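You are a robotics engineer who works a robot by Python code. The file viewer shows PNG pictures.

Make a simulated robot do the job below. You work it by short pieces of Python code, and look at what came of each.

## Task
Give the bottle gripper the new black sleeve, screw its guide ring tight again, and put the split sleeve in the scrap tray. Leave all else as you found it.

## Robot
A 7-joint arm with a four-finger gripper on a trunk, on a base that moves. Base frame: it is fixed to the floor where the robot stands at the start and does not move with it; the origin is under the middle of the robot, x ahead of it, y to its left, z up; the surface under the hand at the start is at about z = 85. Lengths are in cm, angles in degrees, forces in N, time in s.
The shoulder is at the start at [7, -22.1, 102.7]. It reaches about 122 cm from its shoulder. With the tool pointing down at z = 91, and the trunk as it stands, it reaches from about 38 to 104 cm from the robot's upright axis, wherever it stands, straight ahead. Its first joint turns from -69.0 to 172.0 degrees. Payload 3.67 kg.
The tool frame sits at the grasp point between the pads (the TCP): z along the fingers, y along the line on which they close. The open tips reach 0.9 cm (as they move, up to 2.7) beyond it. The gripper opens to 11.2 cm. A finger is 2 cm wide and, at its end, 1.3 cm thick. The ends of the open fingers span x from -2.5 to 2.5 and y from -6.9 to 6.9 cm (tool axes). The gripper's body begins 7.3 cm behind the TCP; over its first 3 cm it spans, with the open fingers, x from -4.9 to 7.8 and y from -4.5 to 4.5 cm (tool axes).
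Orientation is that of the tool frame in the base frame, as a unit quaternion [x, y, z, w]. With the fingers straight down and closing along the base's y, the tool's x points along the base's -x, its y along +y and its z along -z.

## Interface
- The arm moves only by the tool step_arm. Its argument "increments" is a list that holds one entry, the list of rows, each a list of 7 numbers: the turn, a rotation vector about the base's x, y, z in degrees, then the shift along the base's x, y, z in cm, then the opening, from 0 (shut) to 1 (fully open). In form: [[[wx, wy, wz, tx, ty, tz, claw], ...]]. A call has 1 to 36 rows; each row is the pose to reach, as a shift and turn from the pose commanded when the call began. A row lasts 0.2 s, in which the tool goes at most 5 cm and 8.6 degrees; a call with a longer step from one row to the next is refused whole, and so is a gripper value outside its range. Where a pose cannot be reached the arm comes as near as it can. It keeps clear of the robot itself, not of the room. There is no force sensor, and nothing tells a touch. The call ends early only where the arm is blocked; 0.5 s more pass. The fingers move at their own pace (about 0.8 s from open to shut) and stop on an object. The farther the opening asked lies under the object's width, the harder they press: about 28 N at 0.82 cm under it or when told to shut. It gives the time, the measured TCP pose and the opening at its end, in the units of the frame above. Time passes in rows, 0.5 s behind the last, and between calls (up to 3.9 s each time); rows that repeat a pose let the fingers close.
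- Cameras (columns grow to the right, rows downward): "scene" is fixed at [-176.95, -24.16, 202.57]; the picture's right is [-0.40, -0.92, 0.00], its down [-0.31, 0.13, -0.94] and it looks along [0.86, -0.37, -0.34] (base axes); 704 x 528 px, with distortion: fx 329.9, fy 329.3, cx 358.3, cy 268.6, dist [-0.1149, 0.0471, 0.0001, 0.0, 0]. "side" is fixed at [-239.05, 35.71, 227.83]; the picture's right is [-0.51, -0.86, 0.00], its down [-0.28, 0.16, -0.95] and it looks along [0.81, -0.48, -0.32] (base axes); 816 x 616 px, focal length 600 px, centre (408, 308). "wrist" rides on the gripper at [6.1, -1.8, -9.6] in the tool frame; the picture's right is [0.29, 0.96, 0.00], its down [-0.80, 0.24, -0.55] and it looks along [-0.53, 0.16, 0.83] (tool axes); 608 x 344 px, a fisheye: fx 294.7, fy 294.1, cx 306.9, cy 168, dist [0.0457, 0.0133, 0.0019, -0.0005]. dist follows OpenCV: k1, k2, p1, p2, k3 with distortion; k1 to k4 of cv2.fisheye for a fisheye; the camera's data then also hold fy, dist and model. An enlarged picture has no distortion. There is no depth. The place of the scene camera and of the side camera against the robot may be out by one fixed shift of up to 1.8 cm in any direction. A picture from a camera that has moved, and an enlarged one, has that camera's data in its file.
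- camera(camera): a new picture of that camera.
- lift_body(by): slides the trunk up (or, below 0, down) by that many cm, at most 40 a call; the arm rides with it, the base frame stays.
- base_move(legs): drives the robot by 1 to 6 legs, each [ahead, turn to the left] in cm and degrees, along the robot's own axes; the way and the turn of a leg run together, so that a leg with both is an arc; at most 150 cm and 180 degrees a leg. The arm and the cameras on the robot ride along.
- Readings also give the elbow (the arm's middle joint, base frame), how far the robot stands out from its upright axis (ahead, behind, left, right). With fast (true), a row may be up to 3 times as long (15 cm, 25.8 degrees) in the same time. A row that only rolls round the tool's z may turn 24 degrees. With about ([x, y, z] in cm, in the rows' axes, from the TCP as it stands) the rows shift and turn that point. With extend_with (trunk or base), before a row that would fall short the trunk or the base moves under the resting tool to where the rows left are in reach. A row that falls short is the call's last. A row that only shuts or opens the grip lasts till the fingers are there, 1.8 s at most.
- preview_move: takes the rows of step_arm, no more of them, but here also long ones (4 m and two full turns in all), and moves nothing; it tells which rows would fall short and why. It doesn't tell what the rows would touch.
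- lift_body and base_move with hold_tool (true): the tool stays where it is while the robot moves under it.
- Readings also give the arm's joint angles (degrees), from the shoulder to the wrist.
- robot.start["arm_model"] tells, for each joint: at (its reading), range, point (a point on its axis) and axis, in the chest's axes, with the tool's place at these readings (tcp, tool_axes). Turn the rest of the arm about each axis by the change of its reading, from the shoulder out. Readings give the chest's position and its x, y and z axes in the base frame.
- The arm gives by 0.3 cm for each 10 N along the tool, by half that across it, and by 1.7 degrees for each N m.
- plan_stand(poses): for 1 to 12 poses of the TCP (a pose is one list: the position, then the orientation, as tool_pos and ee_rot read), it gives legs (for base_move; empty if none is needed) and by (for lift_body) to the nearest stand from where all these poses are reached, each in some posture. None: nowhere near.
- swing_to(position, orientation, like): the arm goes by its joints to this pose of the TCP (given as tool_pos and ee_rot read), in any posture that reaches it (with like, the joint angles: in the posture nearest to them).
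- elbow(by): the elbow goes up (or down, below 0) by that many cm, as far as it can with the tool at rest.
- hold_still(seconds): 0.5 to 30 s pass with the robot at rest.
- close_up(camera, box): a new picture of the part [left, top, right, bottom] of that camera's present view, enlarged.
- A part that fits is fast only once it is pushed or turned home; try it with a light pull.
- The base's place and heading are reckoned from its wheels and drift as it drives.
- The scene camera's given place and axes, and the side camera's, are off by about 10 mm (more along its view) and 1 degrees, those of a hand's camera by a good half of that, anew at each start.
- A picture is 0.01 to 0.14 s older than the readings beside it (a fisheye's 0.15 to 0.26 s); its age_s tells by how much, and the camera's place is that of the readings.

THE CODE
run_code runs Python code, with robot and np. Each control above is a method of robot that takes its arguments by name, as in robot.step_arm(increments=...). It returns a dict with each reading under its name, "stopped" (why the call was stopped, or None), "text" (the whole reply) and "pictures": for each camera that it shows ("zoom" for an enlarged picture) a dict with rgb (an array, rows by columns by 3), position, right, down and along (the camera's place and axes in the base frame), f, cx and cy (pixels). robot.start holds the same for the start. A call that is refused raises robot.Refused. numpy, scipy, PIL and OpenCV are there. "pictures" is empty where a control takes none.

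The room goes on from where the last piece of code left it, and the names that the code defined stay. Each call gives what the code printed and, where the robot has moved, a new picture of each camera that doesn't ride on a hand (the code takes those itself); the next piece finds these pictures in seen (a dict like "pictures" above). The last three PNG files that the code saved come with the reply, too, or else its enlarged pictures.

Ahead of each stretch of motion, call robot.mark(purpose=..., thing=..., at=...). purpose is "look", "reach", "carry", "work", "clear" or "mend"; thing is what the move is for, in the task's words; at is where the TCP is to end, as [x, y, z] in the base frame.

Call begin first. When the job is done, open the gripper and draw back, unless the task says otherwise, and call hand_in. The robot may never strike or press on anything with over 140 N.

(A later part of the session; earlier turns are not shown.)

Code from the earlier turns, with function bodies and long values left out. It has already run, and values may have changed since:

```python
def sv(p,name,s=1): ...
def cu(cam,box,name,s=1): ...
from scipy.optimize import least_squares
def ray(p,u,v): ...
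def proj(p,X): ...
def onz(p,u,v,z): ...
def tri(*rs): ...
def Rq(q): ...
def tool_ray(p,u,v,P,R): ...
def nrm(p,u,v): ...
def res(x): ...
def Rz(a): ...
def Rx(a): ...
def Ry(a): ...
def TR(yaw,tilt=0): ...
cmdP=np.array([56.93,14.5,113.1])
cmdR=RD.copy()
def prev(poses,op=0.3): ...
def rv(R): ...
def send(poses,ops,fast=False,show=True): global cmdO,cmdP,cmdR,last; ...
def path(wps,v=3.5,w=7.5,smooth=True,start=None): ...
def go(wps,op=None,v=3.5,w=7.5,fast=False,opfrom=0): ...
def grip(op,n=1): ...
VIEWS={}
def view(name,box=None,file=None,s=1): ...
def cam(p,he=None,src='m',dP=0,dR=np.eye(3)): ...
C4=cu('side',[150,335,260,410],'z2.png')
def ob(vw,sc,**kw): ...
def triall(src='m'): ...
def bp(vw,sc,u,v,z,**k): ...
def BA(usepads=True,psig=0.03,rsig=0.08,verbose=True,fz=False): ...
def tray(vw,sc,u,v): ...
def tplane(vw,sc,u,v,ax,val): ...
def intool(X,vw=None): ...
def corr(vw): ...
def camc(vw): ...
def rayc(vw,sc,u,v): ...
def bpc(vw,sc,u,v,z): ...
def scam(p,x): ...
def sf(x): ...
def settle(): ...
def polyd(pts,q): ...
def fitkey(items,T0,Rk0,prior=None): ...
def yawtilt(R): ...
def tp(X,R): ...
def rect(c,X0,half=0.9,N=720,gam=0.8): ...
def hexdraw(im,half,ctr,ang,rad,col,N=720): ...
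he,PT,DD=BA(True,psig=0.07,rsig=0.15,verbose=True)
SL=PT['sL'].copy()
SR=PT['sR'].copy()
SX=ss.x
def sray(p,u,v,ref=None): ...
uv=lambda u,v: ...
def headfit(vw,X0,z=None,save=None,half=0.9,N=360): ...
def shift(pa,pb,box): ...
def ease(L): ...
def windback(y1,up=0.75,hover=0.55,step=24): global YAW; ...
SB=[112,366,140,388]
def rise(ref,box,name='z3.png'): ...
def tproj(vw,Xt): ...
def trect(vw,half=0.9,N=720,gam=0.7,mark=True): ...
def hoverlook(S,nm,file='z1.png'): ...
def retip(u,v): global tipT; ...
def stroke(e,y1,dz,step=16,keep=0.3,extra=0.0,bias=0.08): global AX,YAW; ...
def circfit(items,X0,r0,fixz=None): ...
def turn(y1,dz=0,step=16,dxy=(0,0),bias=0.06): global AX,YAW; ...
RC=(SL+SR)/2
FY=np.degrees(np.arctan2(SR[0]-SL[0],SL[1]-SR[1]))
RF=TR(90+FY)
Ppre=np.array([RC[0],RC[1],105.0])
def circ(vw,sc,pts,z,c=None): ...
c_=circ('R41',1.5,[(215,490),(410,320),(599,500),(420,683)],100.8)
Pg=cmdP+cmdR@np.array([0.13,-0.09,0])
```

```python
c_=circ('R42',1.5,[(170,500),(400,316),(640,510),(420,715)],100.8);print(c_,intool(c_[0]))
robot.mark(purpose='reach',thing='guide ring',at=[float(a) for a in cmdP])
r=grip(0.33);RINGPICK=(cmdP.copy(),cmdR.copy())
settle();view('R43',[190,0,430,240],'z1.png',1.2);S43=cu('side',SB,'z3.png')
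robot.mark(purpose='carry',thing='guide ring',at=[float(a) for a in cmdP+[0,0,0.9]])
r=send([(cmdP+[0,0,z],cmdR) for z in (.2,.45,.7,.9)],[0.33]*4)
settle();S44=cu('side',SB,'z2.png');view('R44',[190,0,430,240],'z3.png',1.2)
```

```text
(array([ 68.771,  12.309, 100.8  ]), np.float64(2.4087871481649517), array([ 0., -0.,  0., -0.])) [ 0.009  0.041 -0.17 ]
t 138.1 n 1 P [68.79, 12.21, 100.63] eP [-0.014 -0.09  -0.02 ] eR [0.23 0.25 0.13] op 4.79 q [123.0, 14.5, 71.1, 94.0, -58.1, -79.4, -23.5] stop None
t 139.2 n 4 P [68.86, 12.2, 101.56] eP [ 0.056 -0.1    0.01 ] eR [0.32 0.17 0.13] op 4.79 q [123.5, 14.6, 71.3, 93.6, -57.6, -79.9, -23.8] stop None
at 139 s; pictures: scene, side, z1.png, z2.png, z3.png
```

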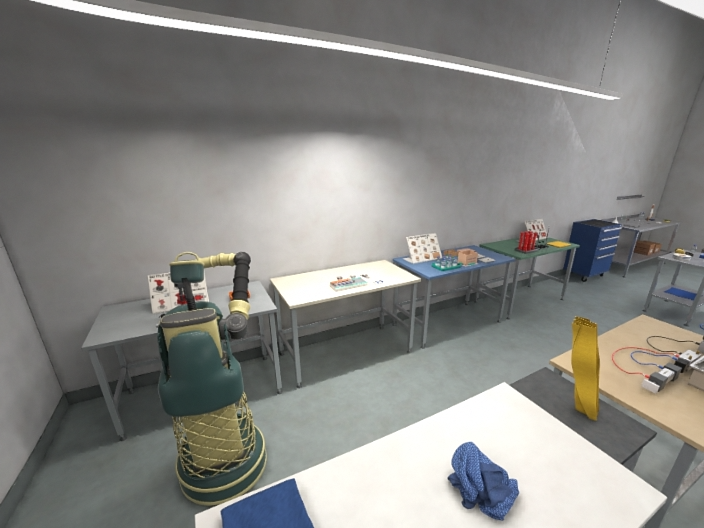

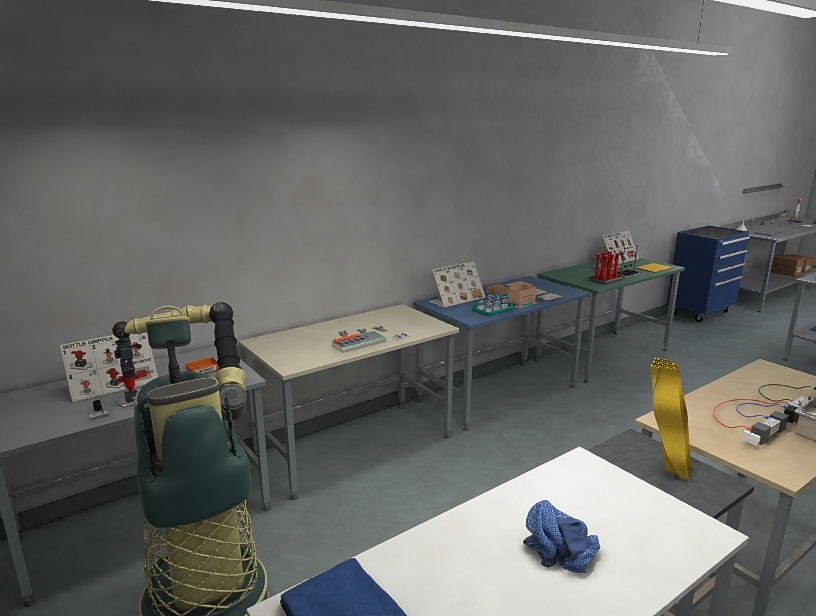

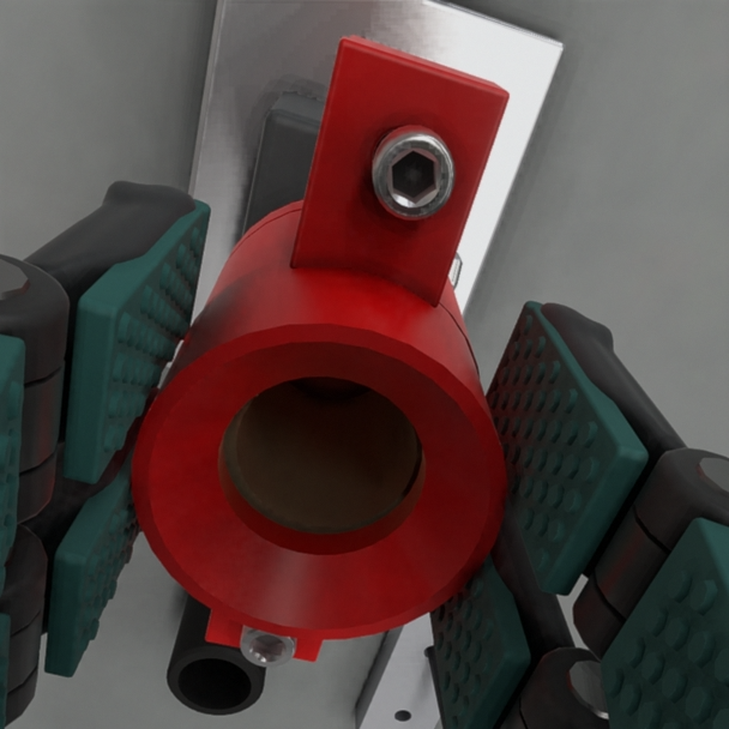

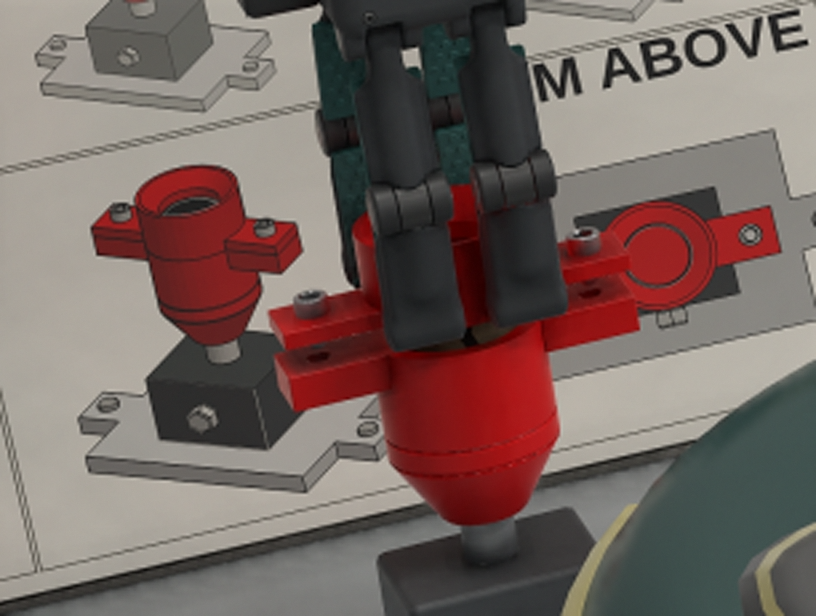

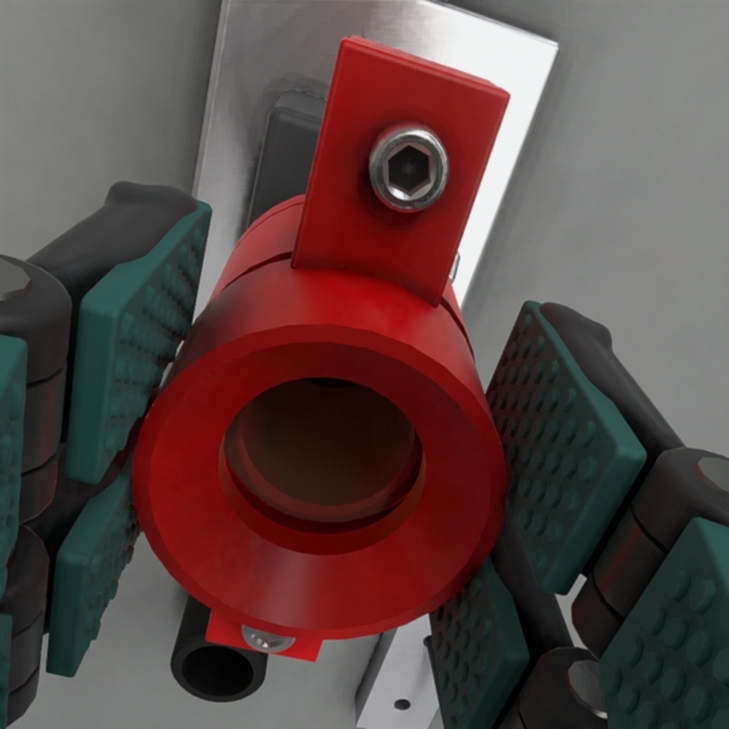

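```python
RS=np.array([57.8,10.5,87.72])
robot.mark(purpose='carry',thing='guide ring',at=[float(a) for a in RS])
r=go([(cmdP+[0,0,2.3],RF,1.5),([64,11.7,104.3],RF),([RS[0]+.6,RS[1],100.5],RF),(RS+[0,0,2.0],RF),(RS+[0,0,0.6],RF,1.2),(RS+[0,0,0.1],RF,0.4)],v=3)
settle();view('R45',[190,0,430,240],'z1.png',1.2)
```

```text
t 142.3 n 13 P [57.7, 10.47, 87.83] eP [-0.1  -0.03  0.01] eR [-0.08  0.08  0.13] op 4.79 q [120.8, 16.6, 66.2, 113.7, -66.5, -67.1, -8.7] stop None
at 142 s; pictures: scene, side, z1.png
```

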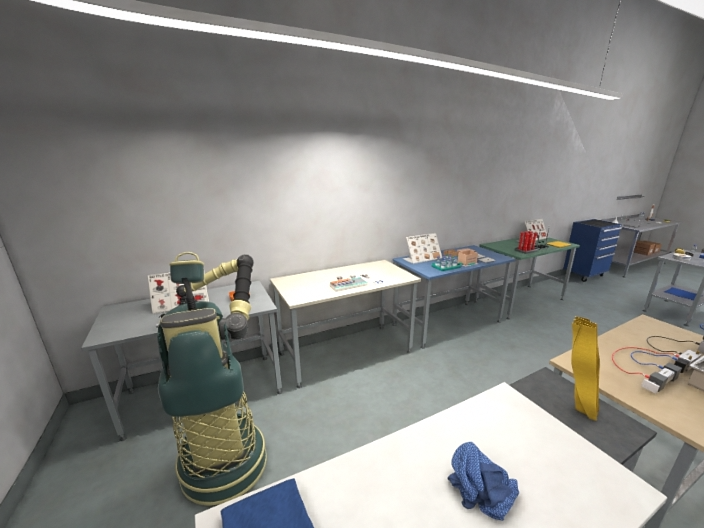

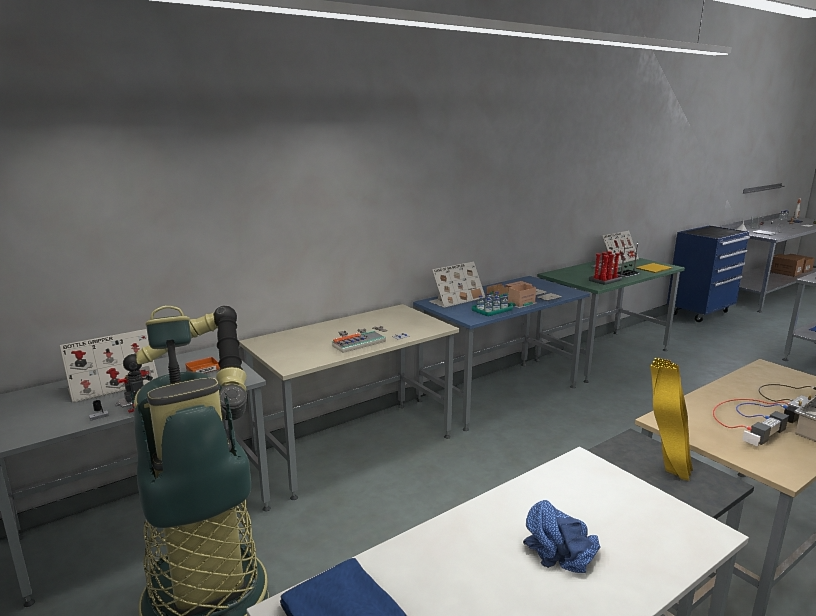

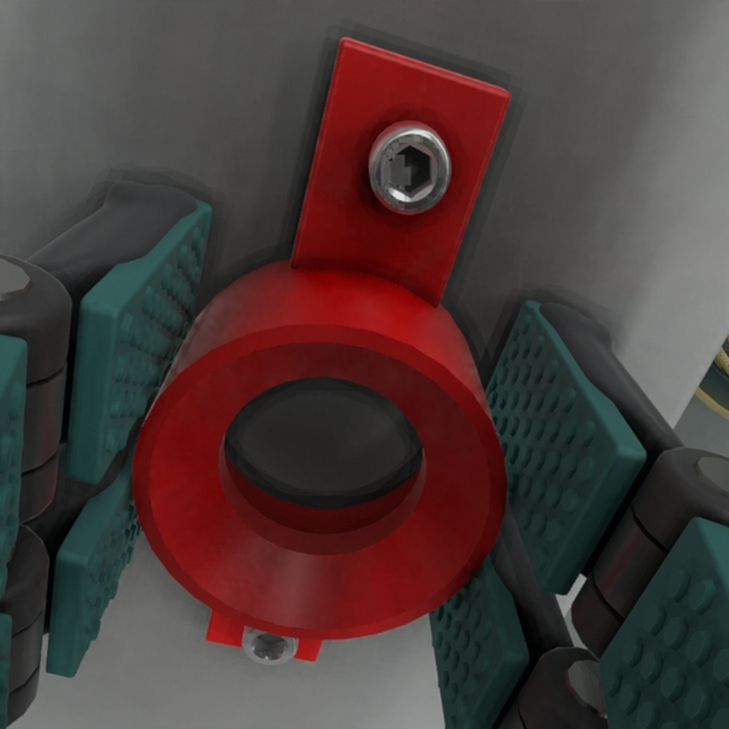

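```python
RS=cmdP-[0,0,0.07]
robot.mark(purpose='clear',thing='guide ring',at=[float(a) for a in RS+[0,0,5]])
r=send([(RS,RF),(RS,RF),(RS,RF),(RS+[0,0,1.5],RF),(RS+[0,0,4.5],RF)],[0.33,0.47,0.56,0.56,0.56])
settle();view('R46',[190,0,430,240],'z3.png',1.2)
HC=RINGPICK[0].copy()
Ppre=np.array([HC[0],HC[1],104.0])
robot.mark(purpose='reach',thing='split sleeve',at=[float(a) for a in Ppre])
r=go([([59,10.7,101.5],RF),([63,11.5,104.5],RF),(Ppre,RF)],op=0.46,v=4)
settle();view('R47',[200,0,420,200],'z1.png',1.5);S47=cu('side',SB,'z2.png')
```

```text
t 144.2 n 5 P [57.94, 10.59, 92.24] eP [ 0.14  0.09 -0.01] eR [-0.08  0.08  0.13] op 6.26 q [123.3, 17.4, 68.4, 112.6, -63.0, -69.9, -10.4] stop None
t 146.1 n 7 P [68.77, 12.24, 103.93] eP [-0.034 -0.06  -0.07 ] eR [0.07 0.25 0.13] op 5.17 q [124.6, 14.3, 72.3, 92.3, -56.4, -82.1, -24.4] stop None
at 146 s; pictures: scene, side, z3.png, z1.png, z2.png
```

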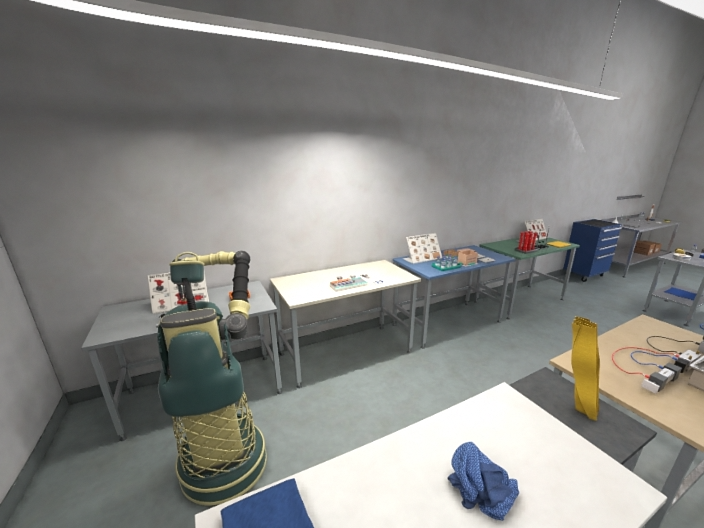

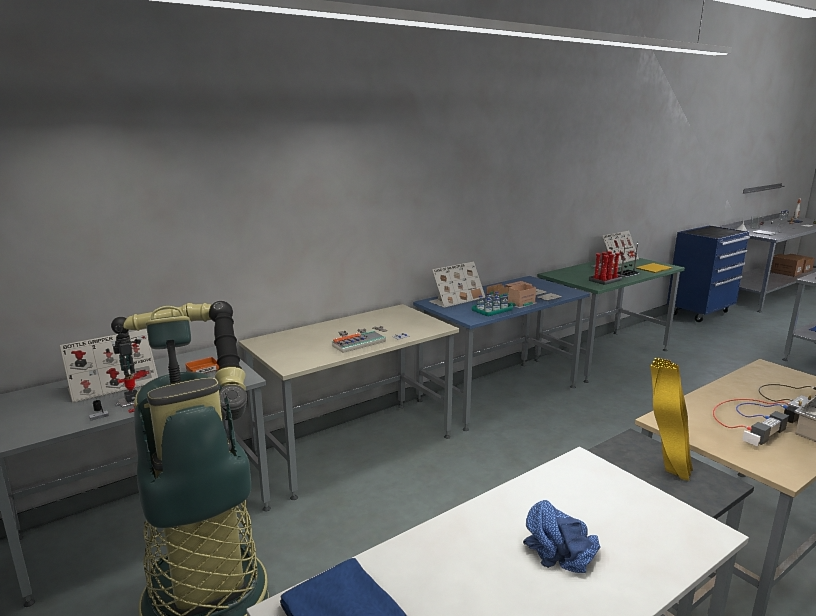

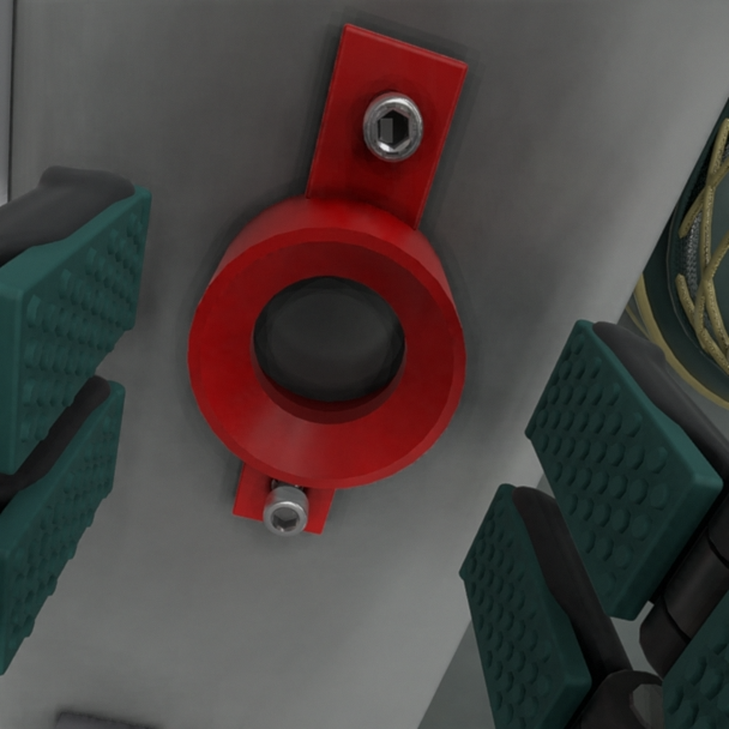

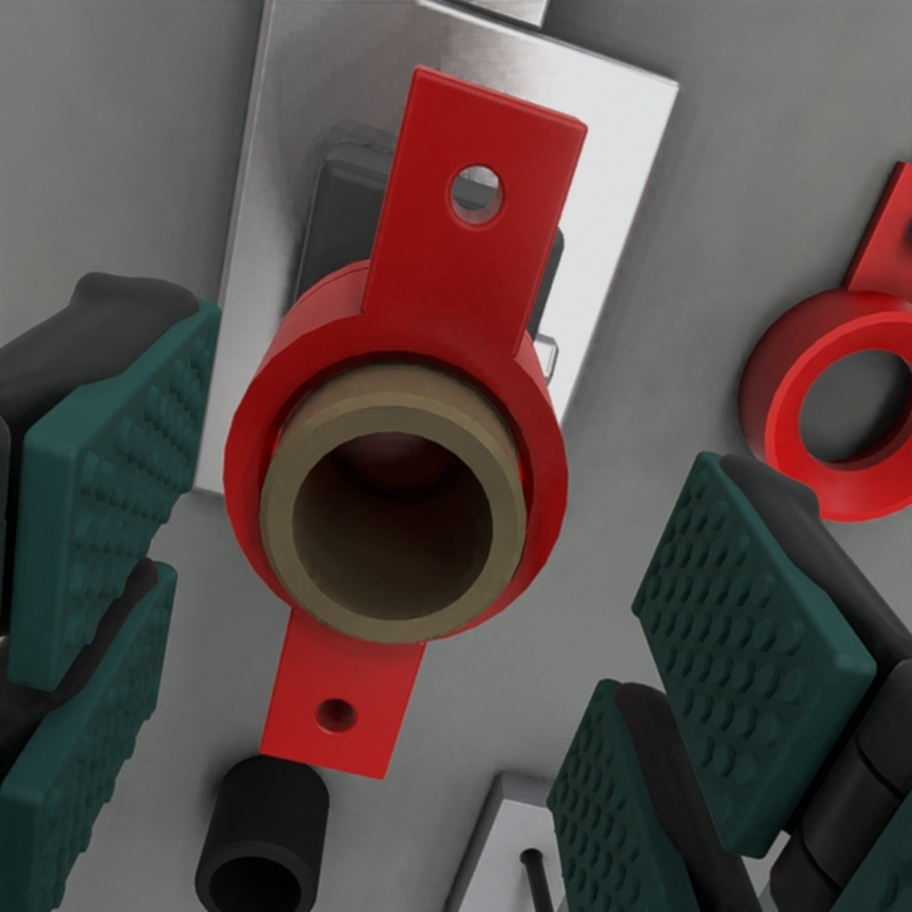

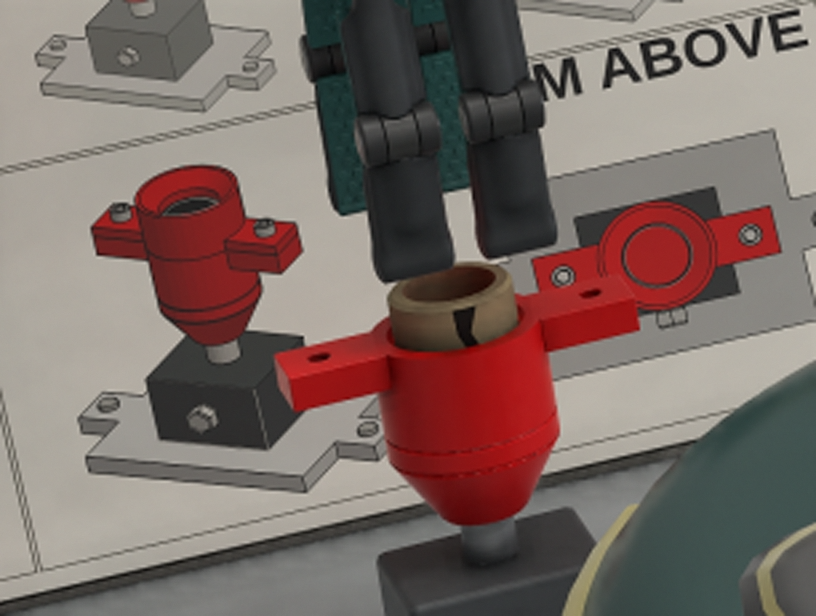

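```python
hR_=bp('R47',1.5,477,196,97.9);hL_=bp('R47',1.5,336,716,97.9);print(hR_,hL_,np.linalg.norm(hR_-hL_),np.degrees(np.arctan2(hR_[0]-hL_[0],hL_[1]-hR_[1])))
print('ears',[bp('R47',1.5,u,v,97.9) for u,v in [(417,69),(587,128),(260,752),(384,778)]])
hc=(hR_+hL_)/2;print(hc,intool(hc))
for z in (99.2,99.4): 
    c_=circ('R47',1.5,[(293,520),(392,431),(493,530),(393,620)],z);print(c_,intool(c_[0]))
print(circ('R47',1.5,[(224,480),(568,480),(262,368),(545,385),(260,575),(520,590)],97.9))
print(circ('R47',1.5,[(400,350),(270,430),(520,415),(320,373),(470,368)],97.9))
e=intool(hc)*[1,1,0]
Pg=cmdP+cmdR@e*0.8;Pg[2]=100.7
robot.mark(purpose='reach',thing='split sleeve',at=[float(a) for a in Pg])
r=go([(Pg,RF)],v=2,op=0.42)
settle();S48=cu('side',SB,'z2.png');view('R48',[190,0,430,240],'z1.png',1.2)
```

```text
[69.3    8.496 97.9  ] [68.588 16.503 97.9  ] 8.039425269120102 5.0818990343677966
ears [array([70.461,  7.509, 97.9  ]), array([68.335,  7.339, 97.9  ]), array([69.573, 17.665, 97.9  ]), array([67.424, 17.424, 97.9  ])]
[68.944 12.499 97.9  ] [-0.235 -0.22   6.03 ]
(array([68.93 , 12.524, 99.2  ]), np.float64(1.357184881099041), array([-0.,  0., -0.,  0.])) [-0.263 -0.202  4.73 ]
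(array([68.951, 12.441, 99.4  ]), np.float64(1.337034147775848), array([-0.,  0., -0.,  0.])) [-0.179 -0.215  4.529]
(array([68.969, 12.425, 97.9  ]), np.float64(2.4970391589604652), array([-0.  , -0.02, -0.03,  0.04,  0.03, -0.02]))
(array([68.862, 12.526, 97.9  ]), np.float64(2.0650237872624797), array([-0.  ,  0.  , -0.  , -0.01,  0.01]))
t 147.0 n 3 P [68.98, 12.57, 100.63] eP [ 0.016  0.069 -0.07 ] eR [0.07 0.25 0.13] op 4.7 q [122.9, 14.1, 71.1, 93.6, -58.1, -79.8, -23.5] stop None
at 147 s; pictures: scene, side, z2.png, z1.png
```

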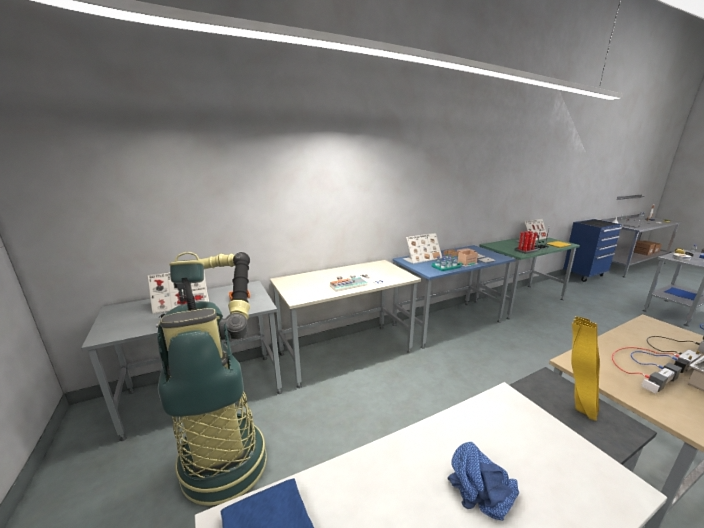

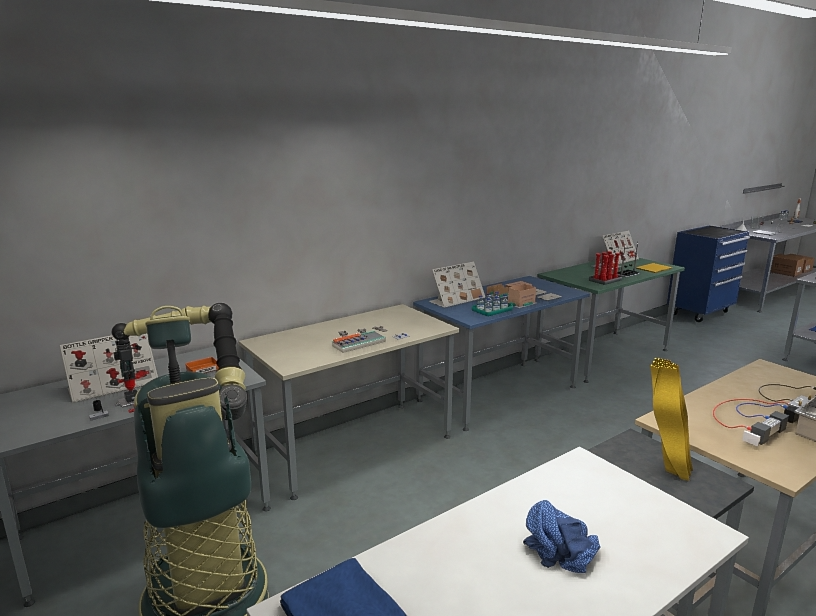

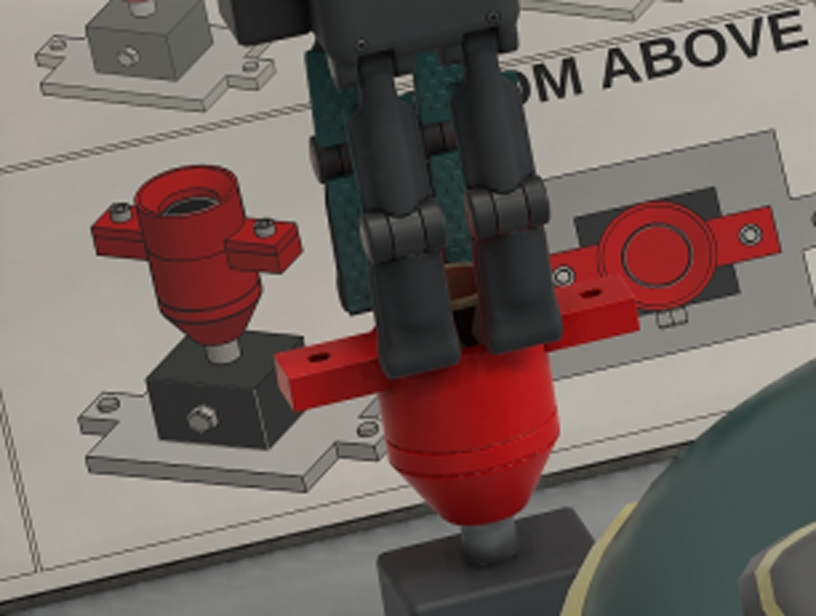

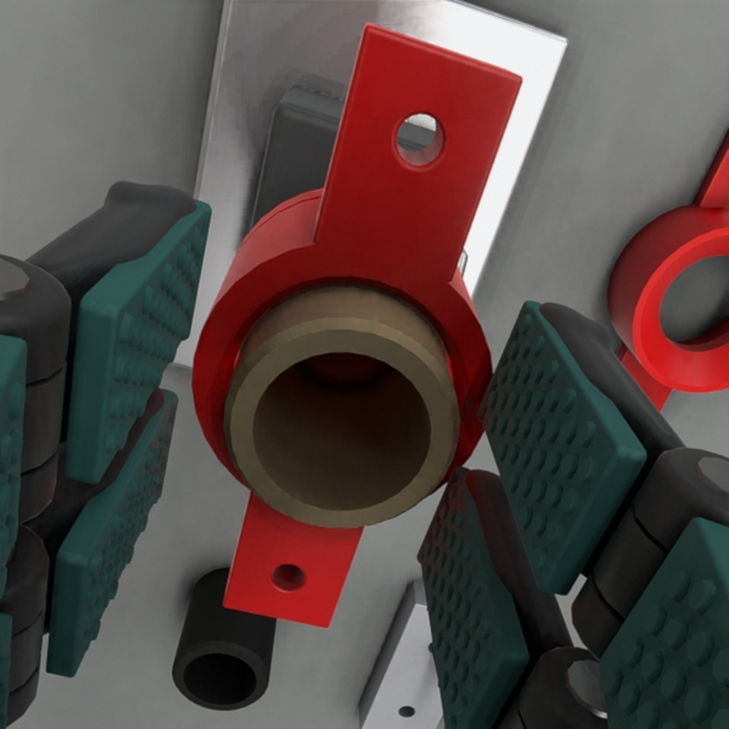

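```python
def housing(vw,sc,pr,pl,z=97.9):
    "housing centre in the tool frame from its two holes; depth from their spacing of 8.0"
    a=bp(vw,sc,*pr,z);b=bp(vw,sc,*pl,z);o=cam(VIEWS[vw])['position'];k=8.0/np.linalg.norm(a-b)
    m=o+((a+b)/2-o)*k;d=VIEWS[vw]['mR'].T@(a-b)
    print('k %.4f'%k,'tool',intool((a+b)/2,vw),intool(m,vw),'ang %.2f'%np.degrees(np.arctan2(d[1],d[0])));return intool(m,vw)
t=housing('R48',1.2,(419,139),(289,577))
e=t*[1,1,0];print(e)
Pg=cmdP+cmdR@e*(0.8 if np.linalg.norm(e)>0.1 else 0)
robot.mark(purpose='reach',thing='split sleeve',at=[float(a) for a in Pg])
r=send([(Pg,RF)]*4,[0.42,0.2,0.2,0.2]) if np.linalg.norm(e)>0.1 else grip(0.2)
SLVPICK=(cmdP.copy(),cmdR.copy())
settle();view('R49',[190,0,430,240],'z3.png',1.2)
robot.mark(purpose='work',thing='split sleeve',at=[float(a) for a in cmdP+[0,0,4.5]])
r=send([(cmdP+[0,0,z],cmdR) for z in (.25,.6,1.1,1.8,2.7,3.7,4.5)],[0.2]*7)
settle();S50=cu('side',SB,'z2.png');view('R50',[190,0,430,240],'z1.png',1.2)
```

```text
k 1.0192 tool [0.165 0.183 2.731] [0.064 0.207 2.951] ang -0.69
[0.064 0.207 0.   ]
t 148.1 n 4 P [68.74, 12.29, 100.75] eP [-0.063 -0.147  0.05 ] eR [-0.08  0.08 -0.03] op 3.31 q [123.1, 14.3, 71.1, 93.9, -58.1, -79.6, -23.3] stop None
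t 149.9 n 7 P [68.66, 12.5, 105.1] eP [-0.143  0.063 -0.1  ] eR [-0.08  0.08 -0.03] op 3.31 q [125.2, 14.2, 72.6, 91.7, -55.8, -82.8, -24.6] stop None
at 150 s; pictures: scene, side, z3.png, z2.png, z1.png
```

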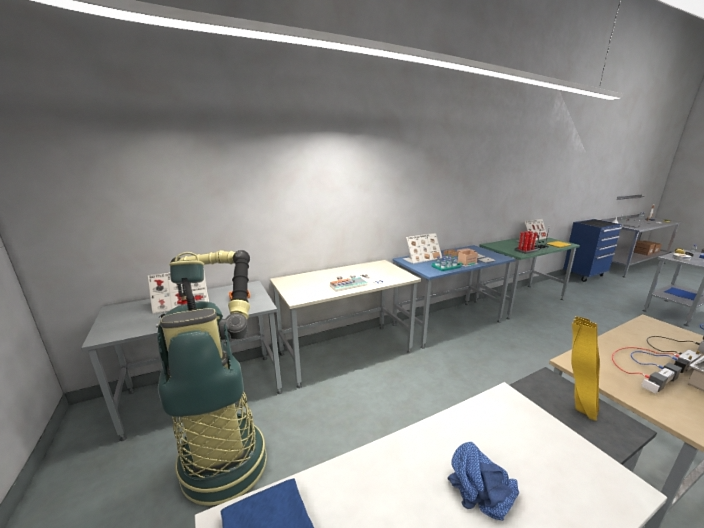

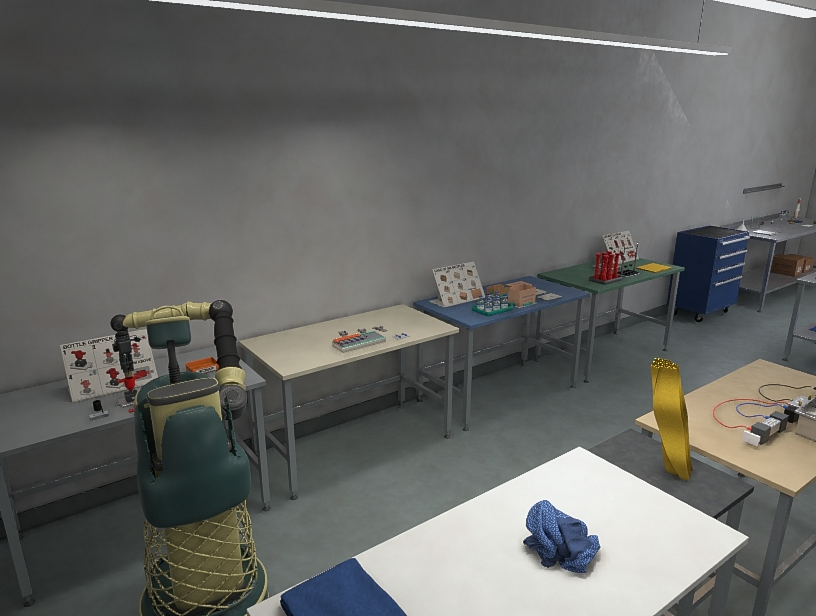

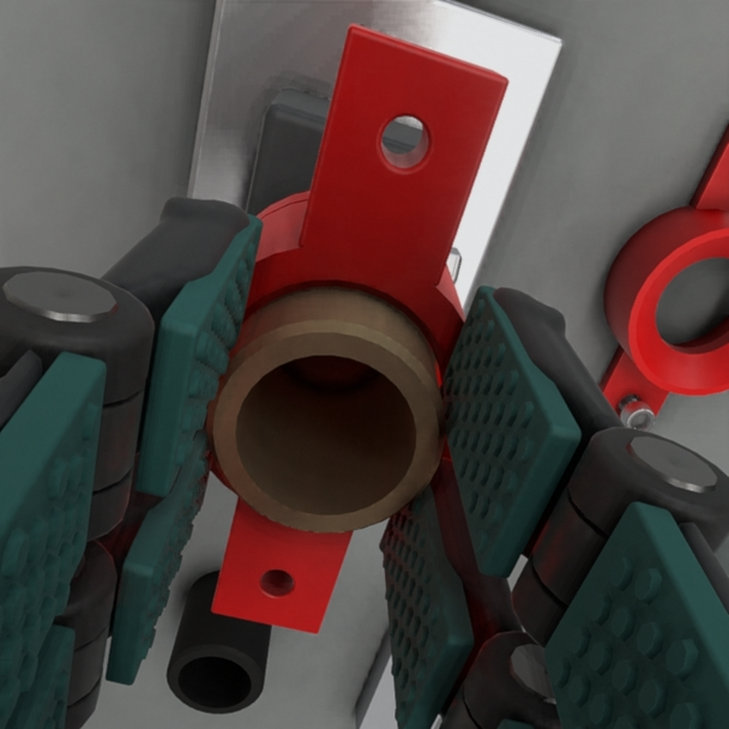

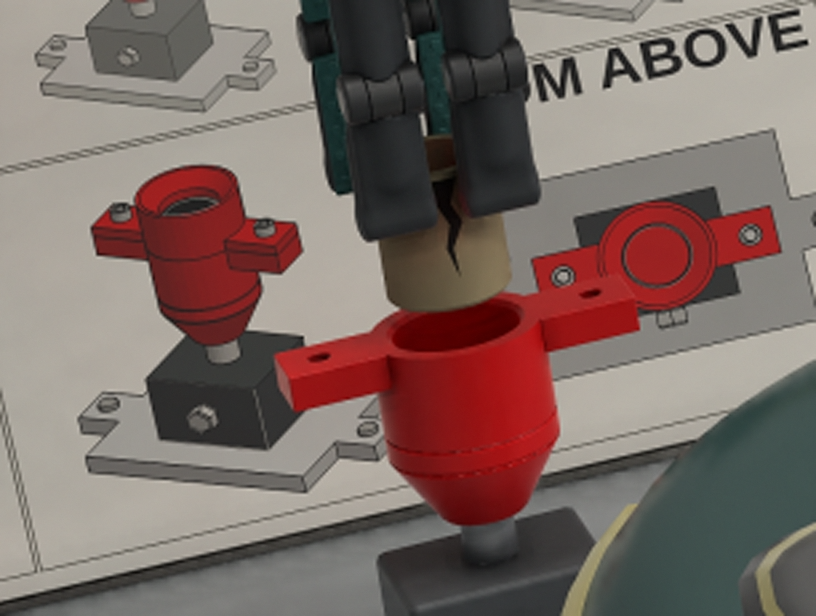

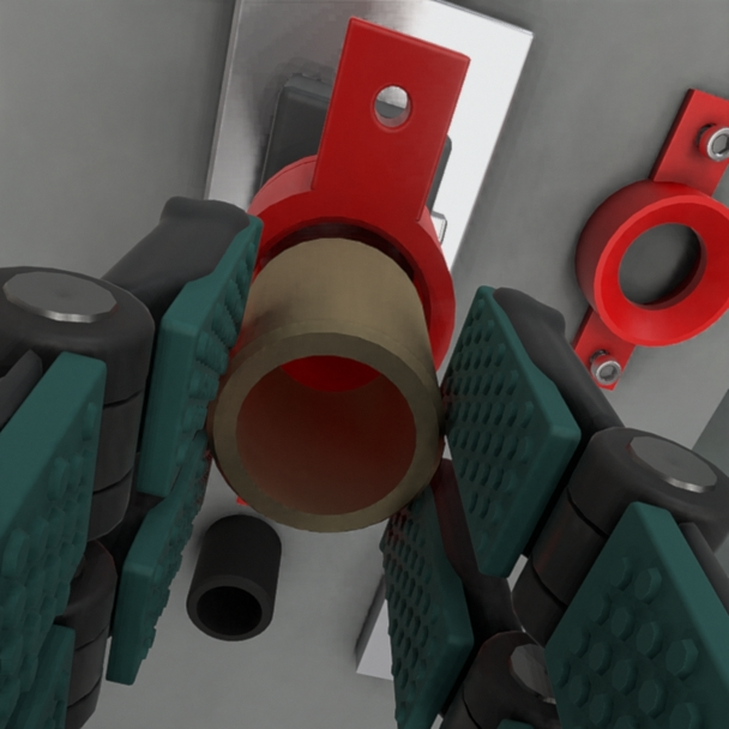

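```python
sc=scam(C4,SX)
print('near-left',tri(rayc('W1',2,517,585),ray(sc,308,289)))
print('far-left',tri(rayc('W1',2,602,652),ray(sc,263,240)))
for z in (88,88.5):
    print([onz(sc,u,v,z).round(1) for u,v in [(308,289),(263,240),(462,195)]],bp('W25',1.5,410,470,z).round(1),bp('W1',2,410,632,z).round(1))
```

```text
near-left (array([ 81.115, -19.315,  89.589]), [0.974, 0.974])
far-left (array([ 90.195, -17.959,  90.232]), [1.174, 1.174])
[array([ 86.4, -21. ,  88. ]), array([ 97.5, -20. ,  88. ]), array([ 98.8, -35.5,  88. ])] [ 85.2 -35.4  88. ] [ 82.5 -30.   88. ]
[array([ 85.2, -20.8,  88.5]), array([ 96.3, -19.8,  88.5]), array([ 97.6, -35.3,  88.5])] [ 84.9 -34.5  88.5] [ 82.1 -29.4  88.5]
at 150 s; pictures: none, as the robot has not moved
```

```python
wps=[([70.5,4,106],RF),([84,-23,103],RF),([87.5,-27,99],RF,3)]
prev([(w[0],w[1]) for w in wps]+[([87.5,-27,91],RF)],0.2)
robot.mark(purpose='carry',thing='split sleeve',at=[87.5,-27,99])
r=go(wps,v=4.5)
settle();view('W51',None,'w.png',2);S51=cu('side',[170,335,240,390],'z2.png')
```

```text
every row is in reach
t 153.3 n 12 P [87.6, -26.99, 98.92] eP [ 0.1   0.01 -0.08] eR [-0.01  0.16 -0.03] op 3.31 q [118.0, 37.5, 64.5, 77.1, -66.9, -88.0, -60.3] stop None
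at 153 s; pictures: scene, side, w.png, z2.png
```

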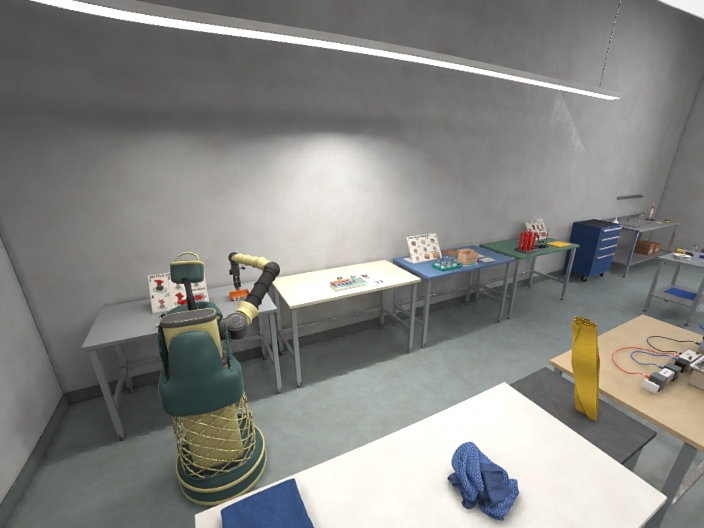

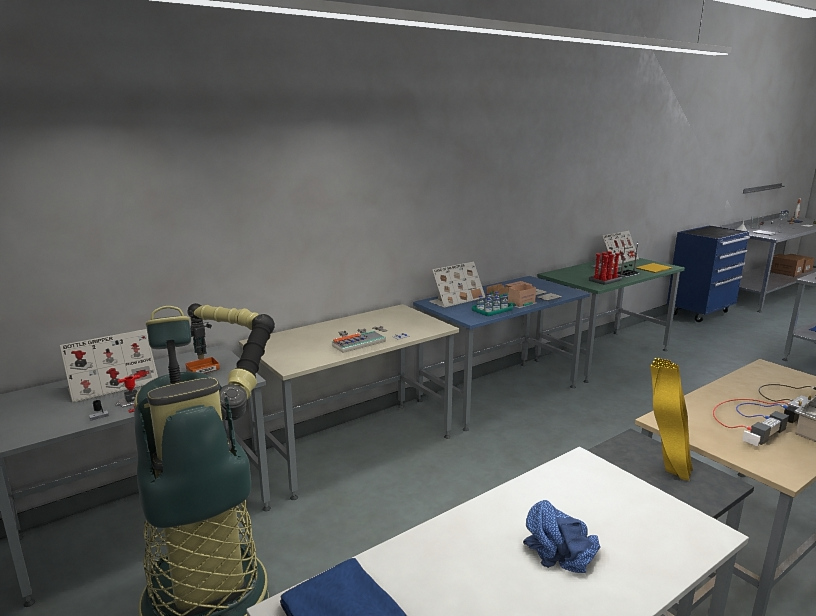

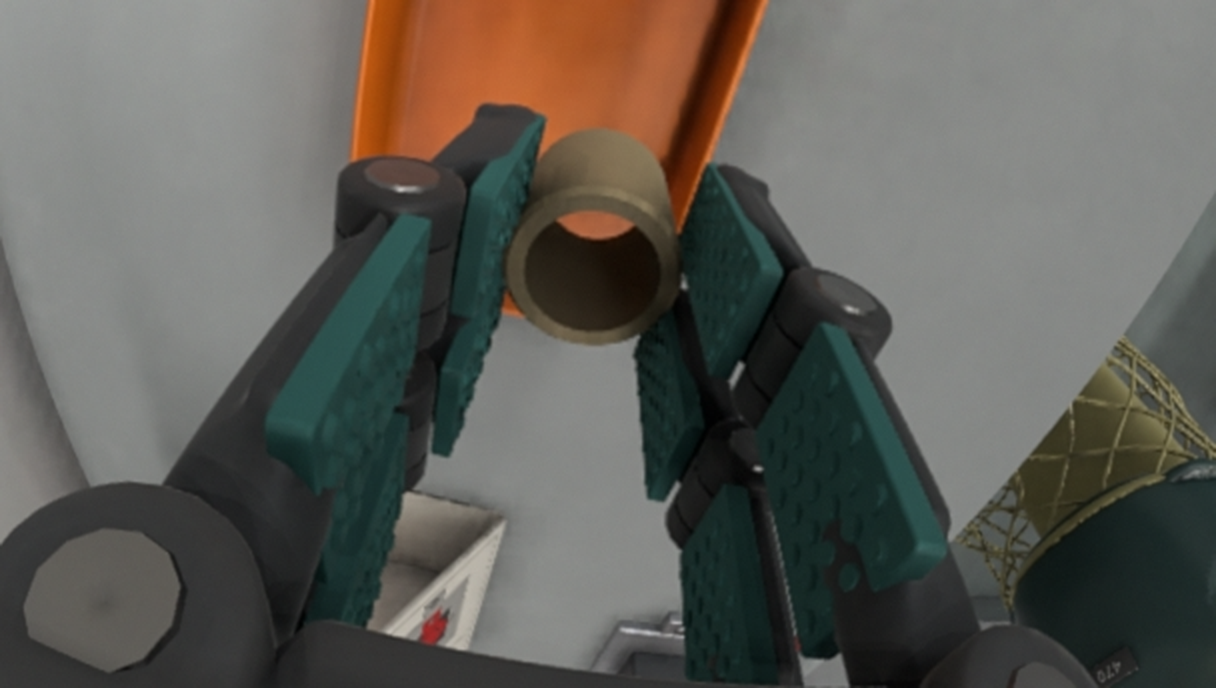

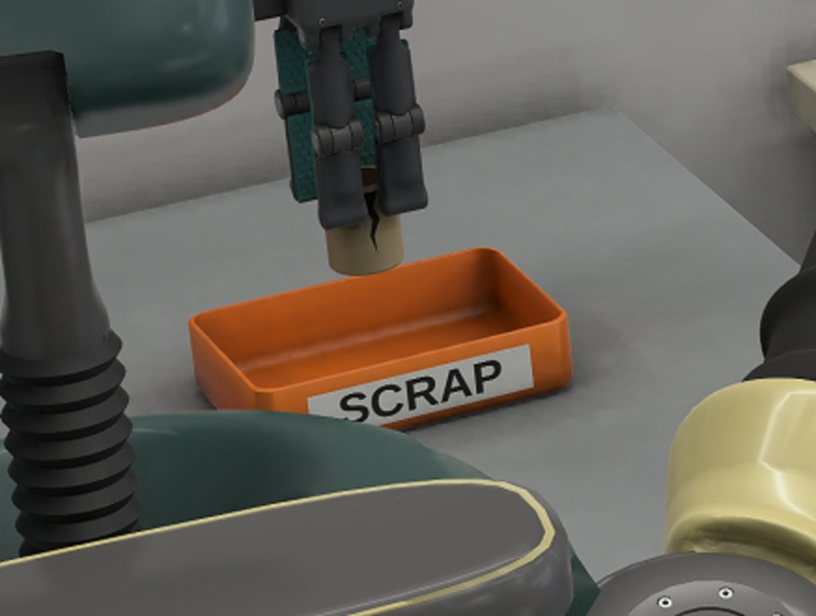

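```python
Q=[bp('W51',2,u,v,88.8) for u,v in [(352,150),(370,0),(768,0),(685,230),(510,316)]];print(np.round(Q,1))
xc=(Q[0][0]+Q[3][0])/2+0.3
Pt=np.array([xc,-27.3,91.25]);print(Pt)
robot.mark(purpose='carry',thing='split sleeve',at=[float(a) for a in Pt])
r=go([(Pt+[0,0,1.5],RF,3),(Pt,RF,0.9)])
settle();view('R52',[190,0,430,240],'z1.png',1.2);S52=cu('side',[170,335,240,390],'z2.png')
```

```text
[[ 95.8 -24.2  88.8]
 [ 96.2 -29.4  88.8]
 [ 84.7 -33.4  88.8]
 [ 83.9 -25.3  88.8]
 [ 88.7 -19.6  88.8]]
[ 90.149 -27.3    91.25 ]
t 154.7 n 5 P [90.03, -27.27, 91.34] eP [-0.119  0.03   0.09 ] eR [ 0.07  0.25 -0.03] op 3.31 q [112.8, 36.1, 62.7, 74.6, -68.6, -82.7, -61.9] stop None
at 155 s; pictures: scene, side, z1.png, z2.png
```

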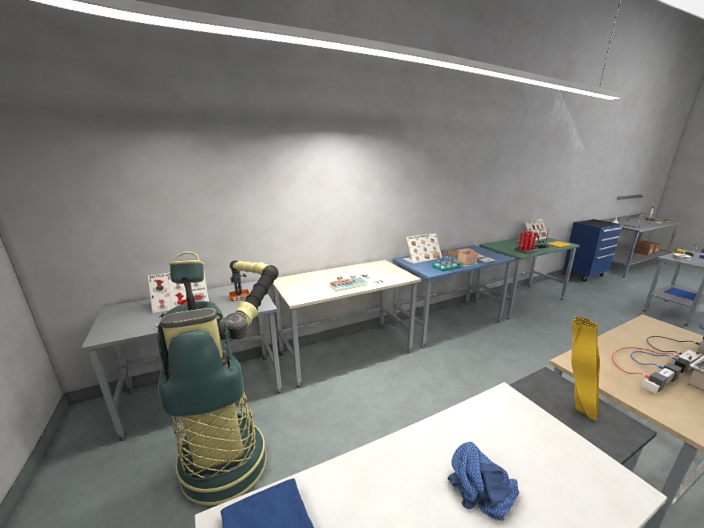

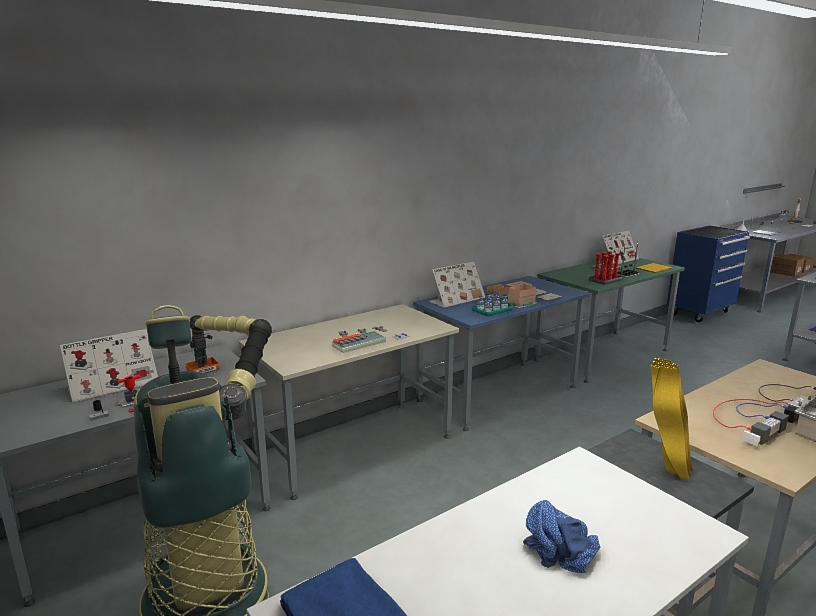

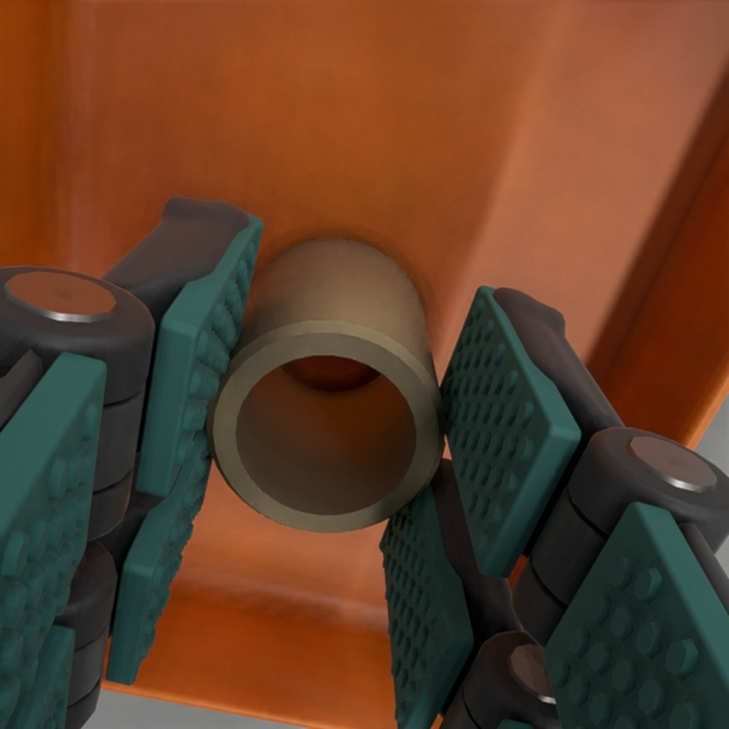

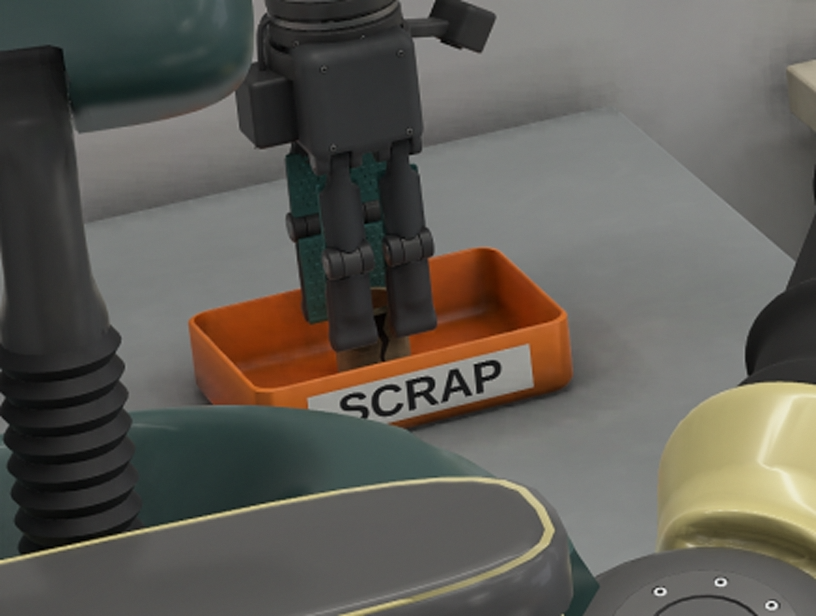

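```python
robot.mark(purpose='clear',thing='split sleeve',at=[float(a) for a in cmdP+[0,0,5]])
Pt=cmdP-[0,0,0.05]
r=send([(Pt,RF),(Pt,RF),(Pt+[0,0,1.5],RF),(Pt+[0,0,5],RF)],[0.36,0.46,0.46,0.46])
settle();view('R53',[190,0,430,240],'z3.png',1.0)
NS=np.array([67.8,28.45,89.43])
Ppre=np.array([NS[0],NS[1],95.0])
robot.mark(purpose='reach',thing='new black sleeve',at=[float(a) for a in Ppre])
r=go([([86,-24,100.5],RF),([72,-5,105],RF),([68.3,18,104.5],RF),([NS[0],NS[1]-1,101],RF),(Ppre,RF,3)],v=4.6)
settle();view('R54',[200,0,420,200],'z1.png',1.5);S54=cu('side',[80,372,130,422],'z2.png')
```

```text
t 156.5 n 4 P [90.21, -27.31, 96.27] eP [ 0.061 -0.01   0.07 ] eR [ 0.16  0.01 -0.03] op 5.11 q [115.3, 35.7, 64.2, 73.0, -67.5, -86.5, -62.5] stop None
t 160.8 n 17 P [67.84, 28.48, 94.95] eP [ 0.04  0.03 -0.05] eR [0.   0.   0.05] op 5.11 q [118.3, -2.5, 71.5, 81.6, -58.3, -76.8, -18.9] stop None
at 161 s; pictures: scene, side, z3.png, z1.png, z2.png
```

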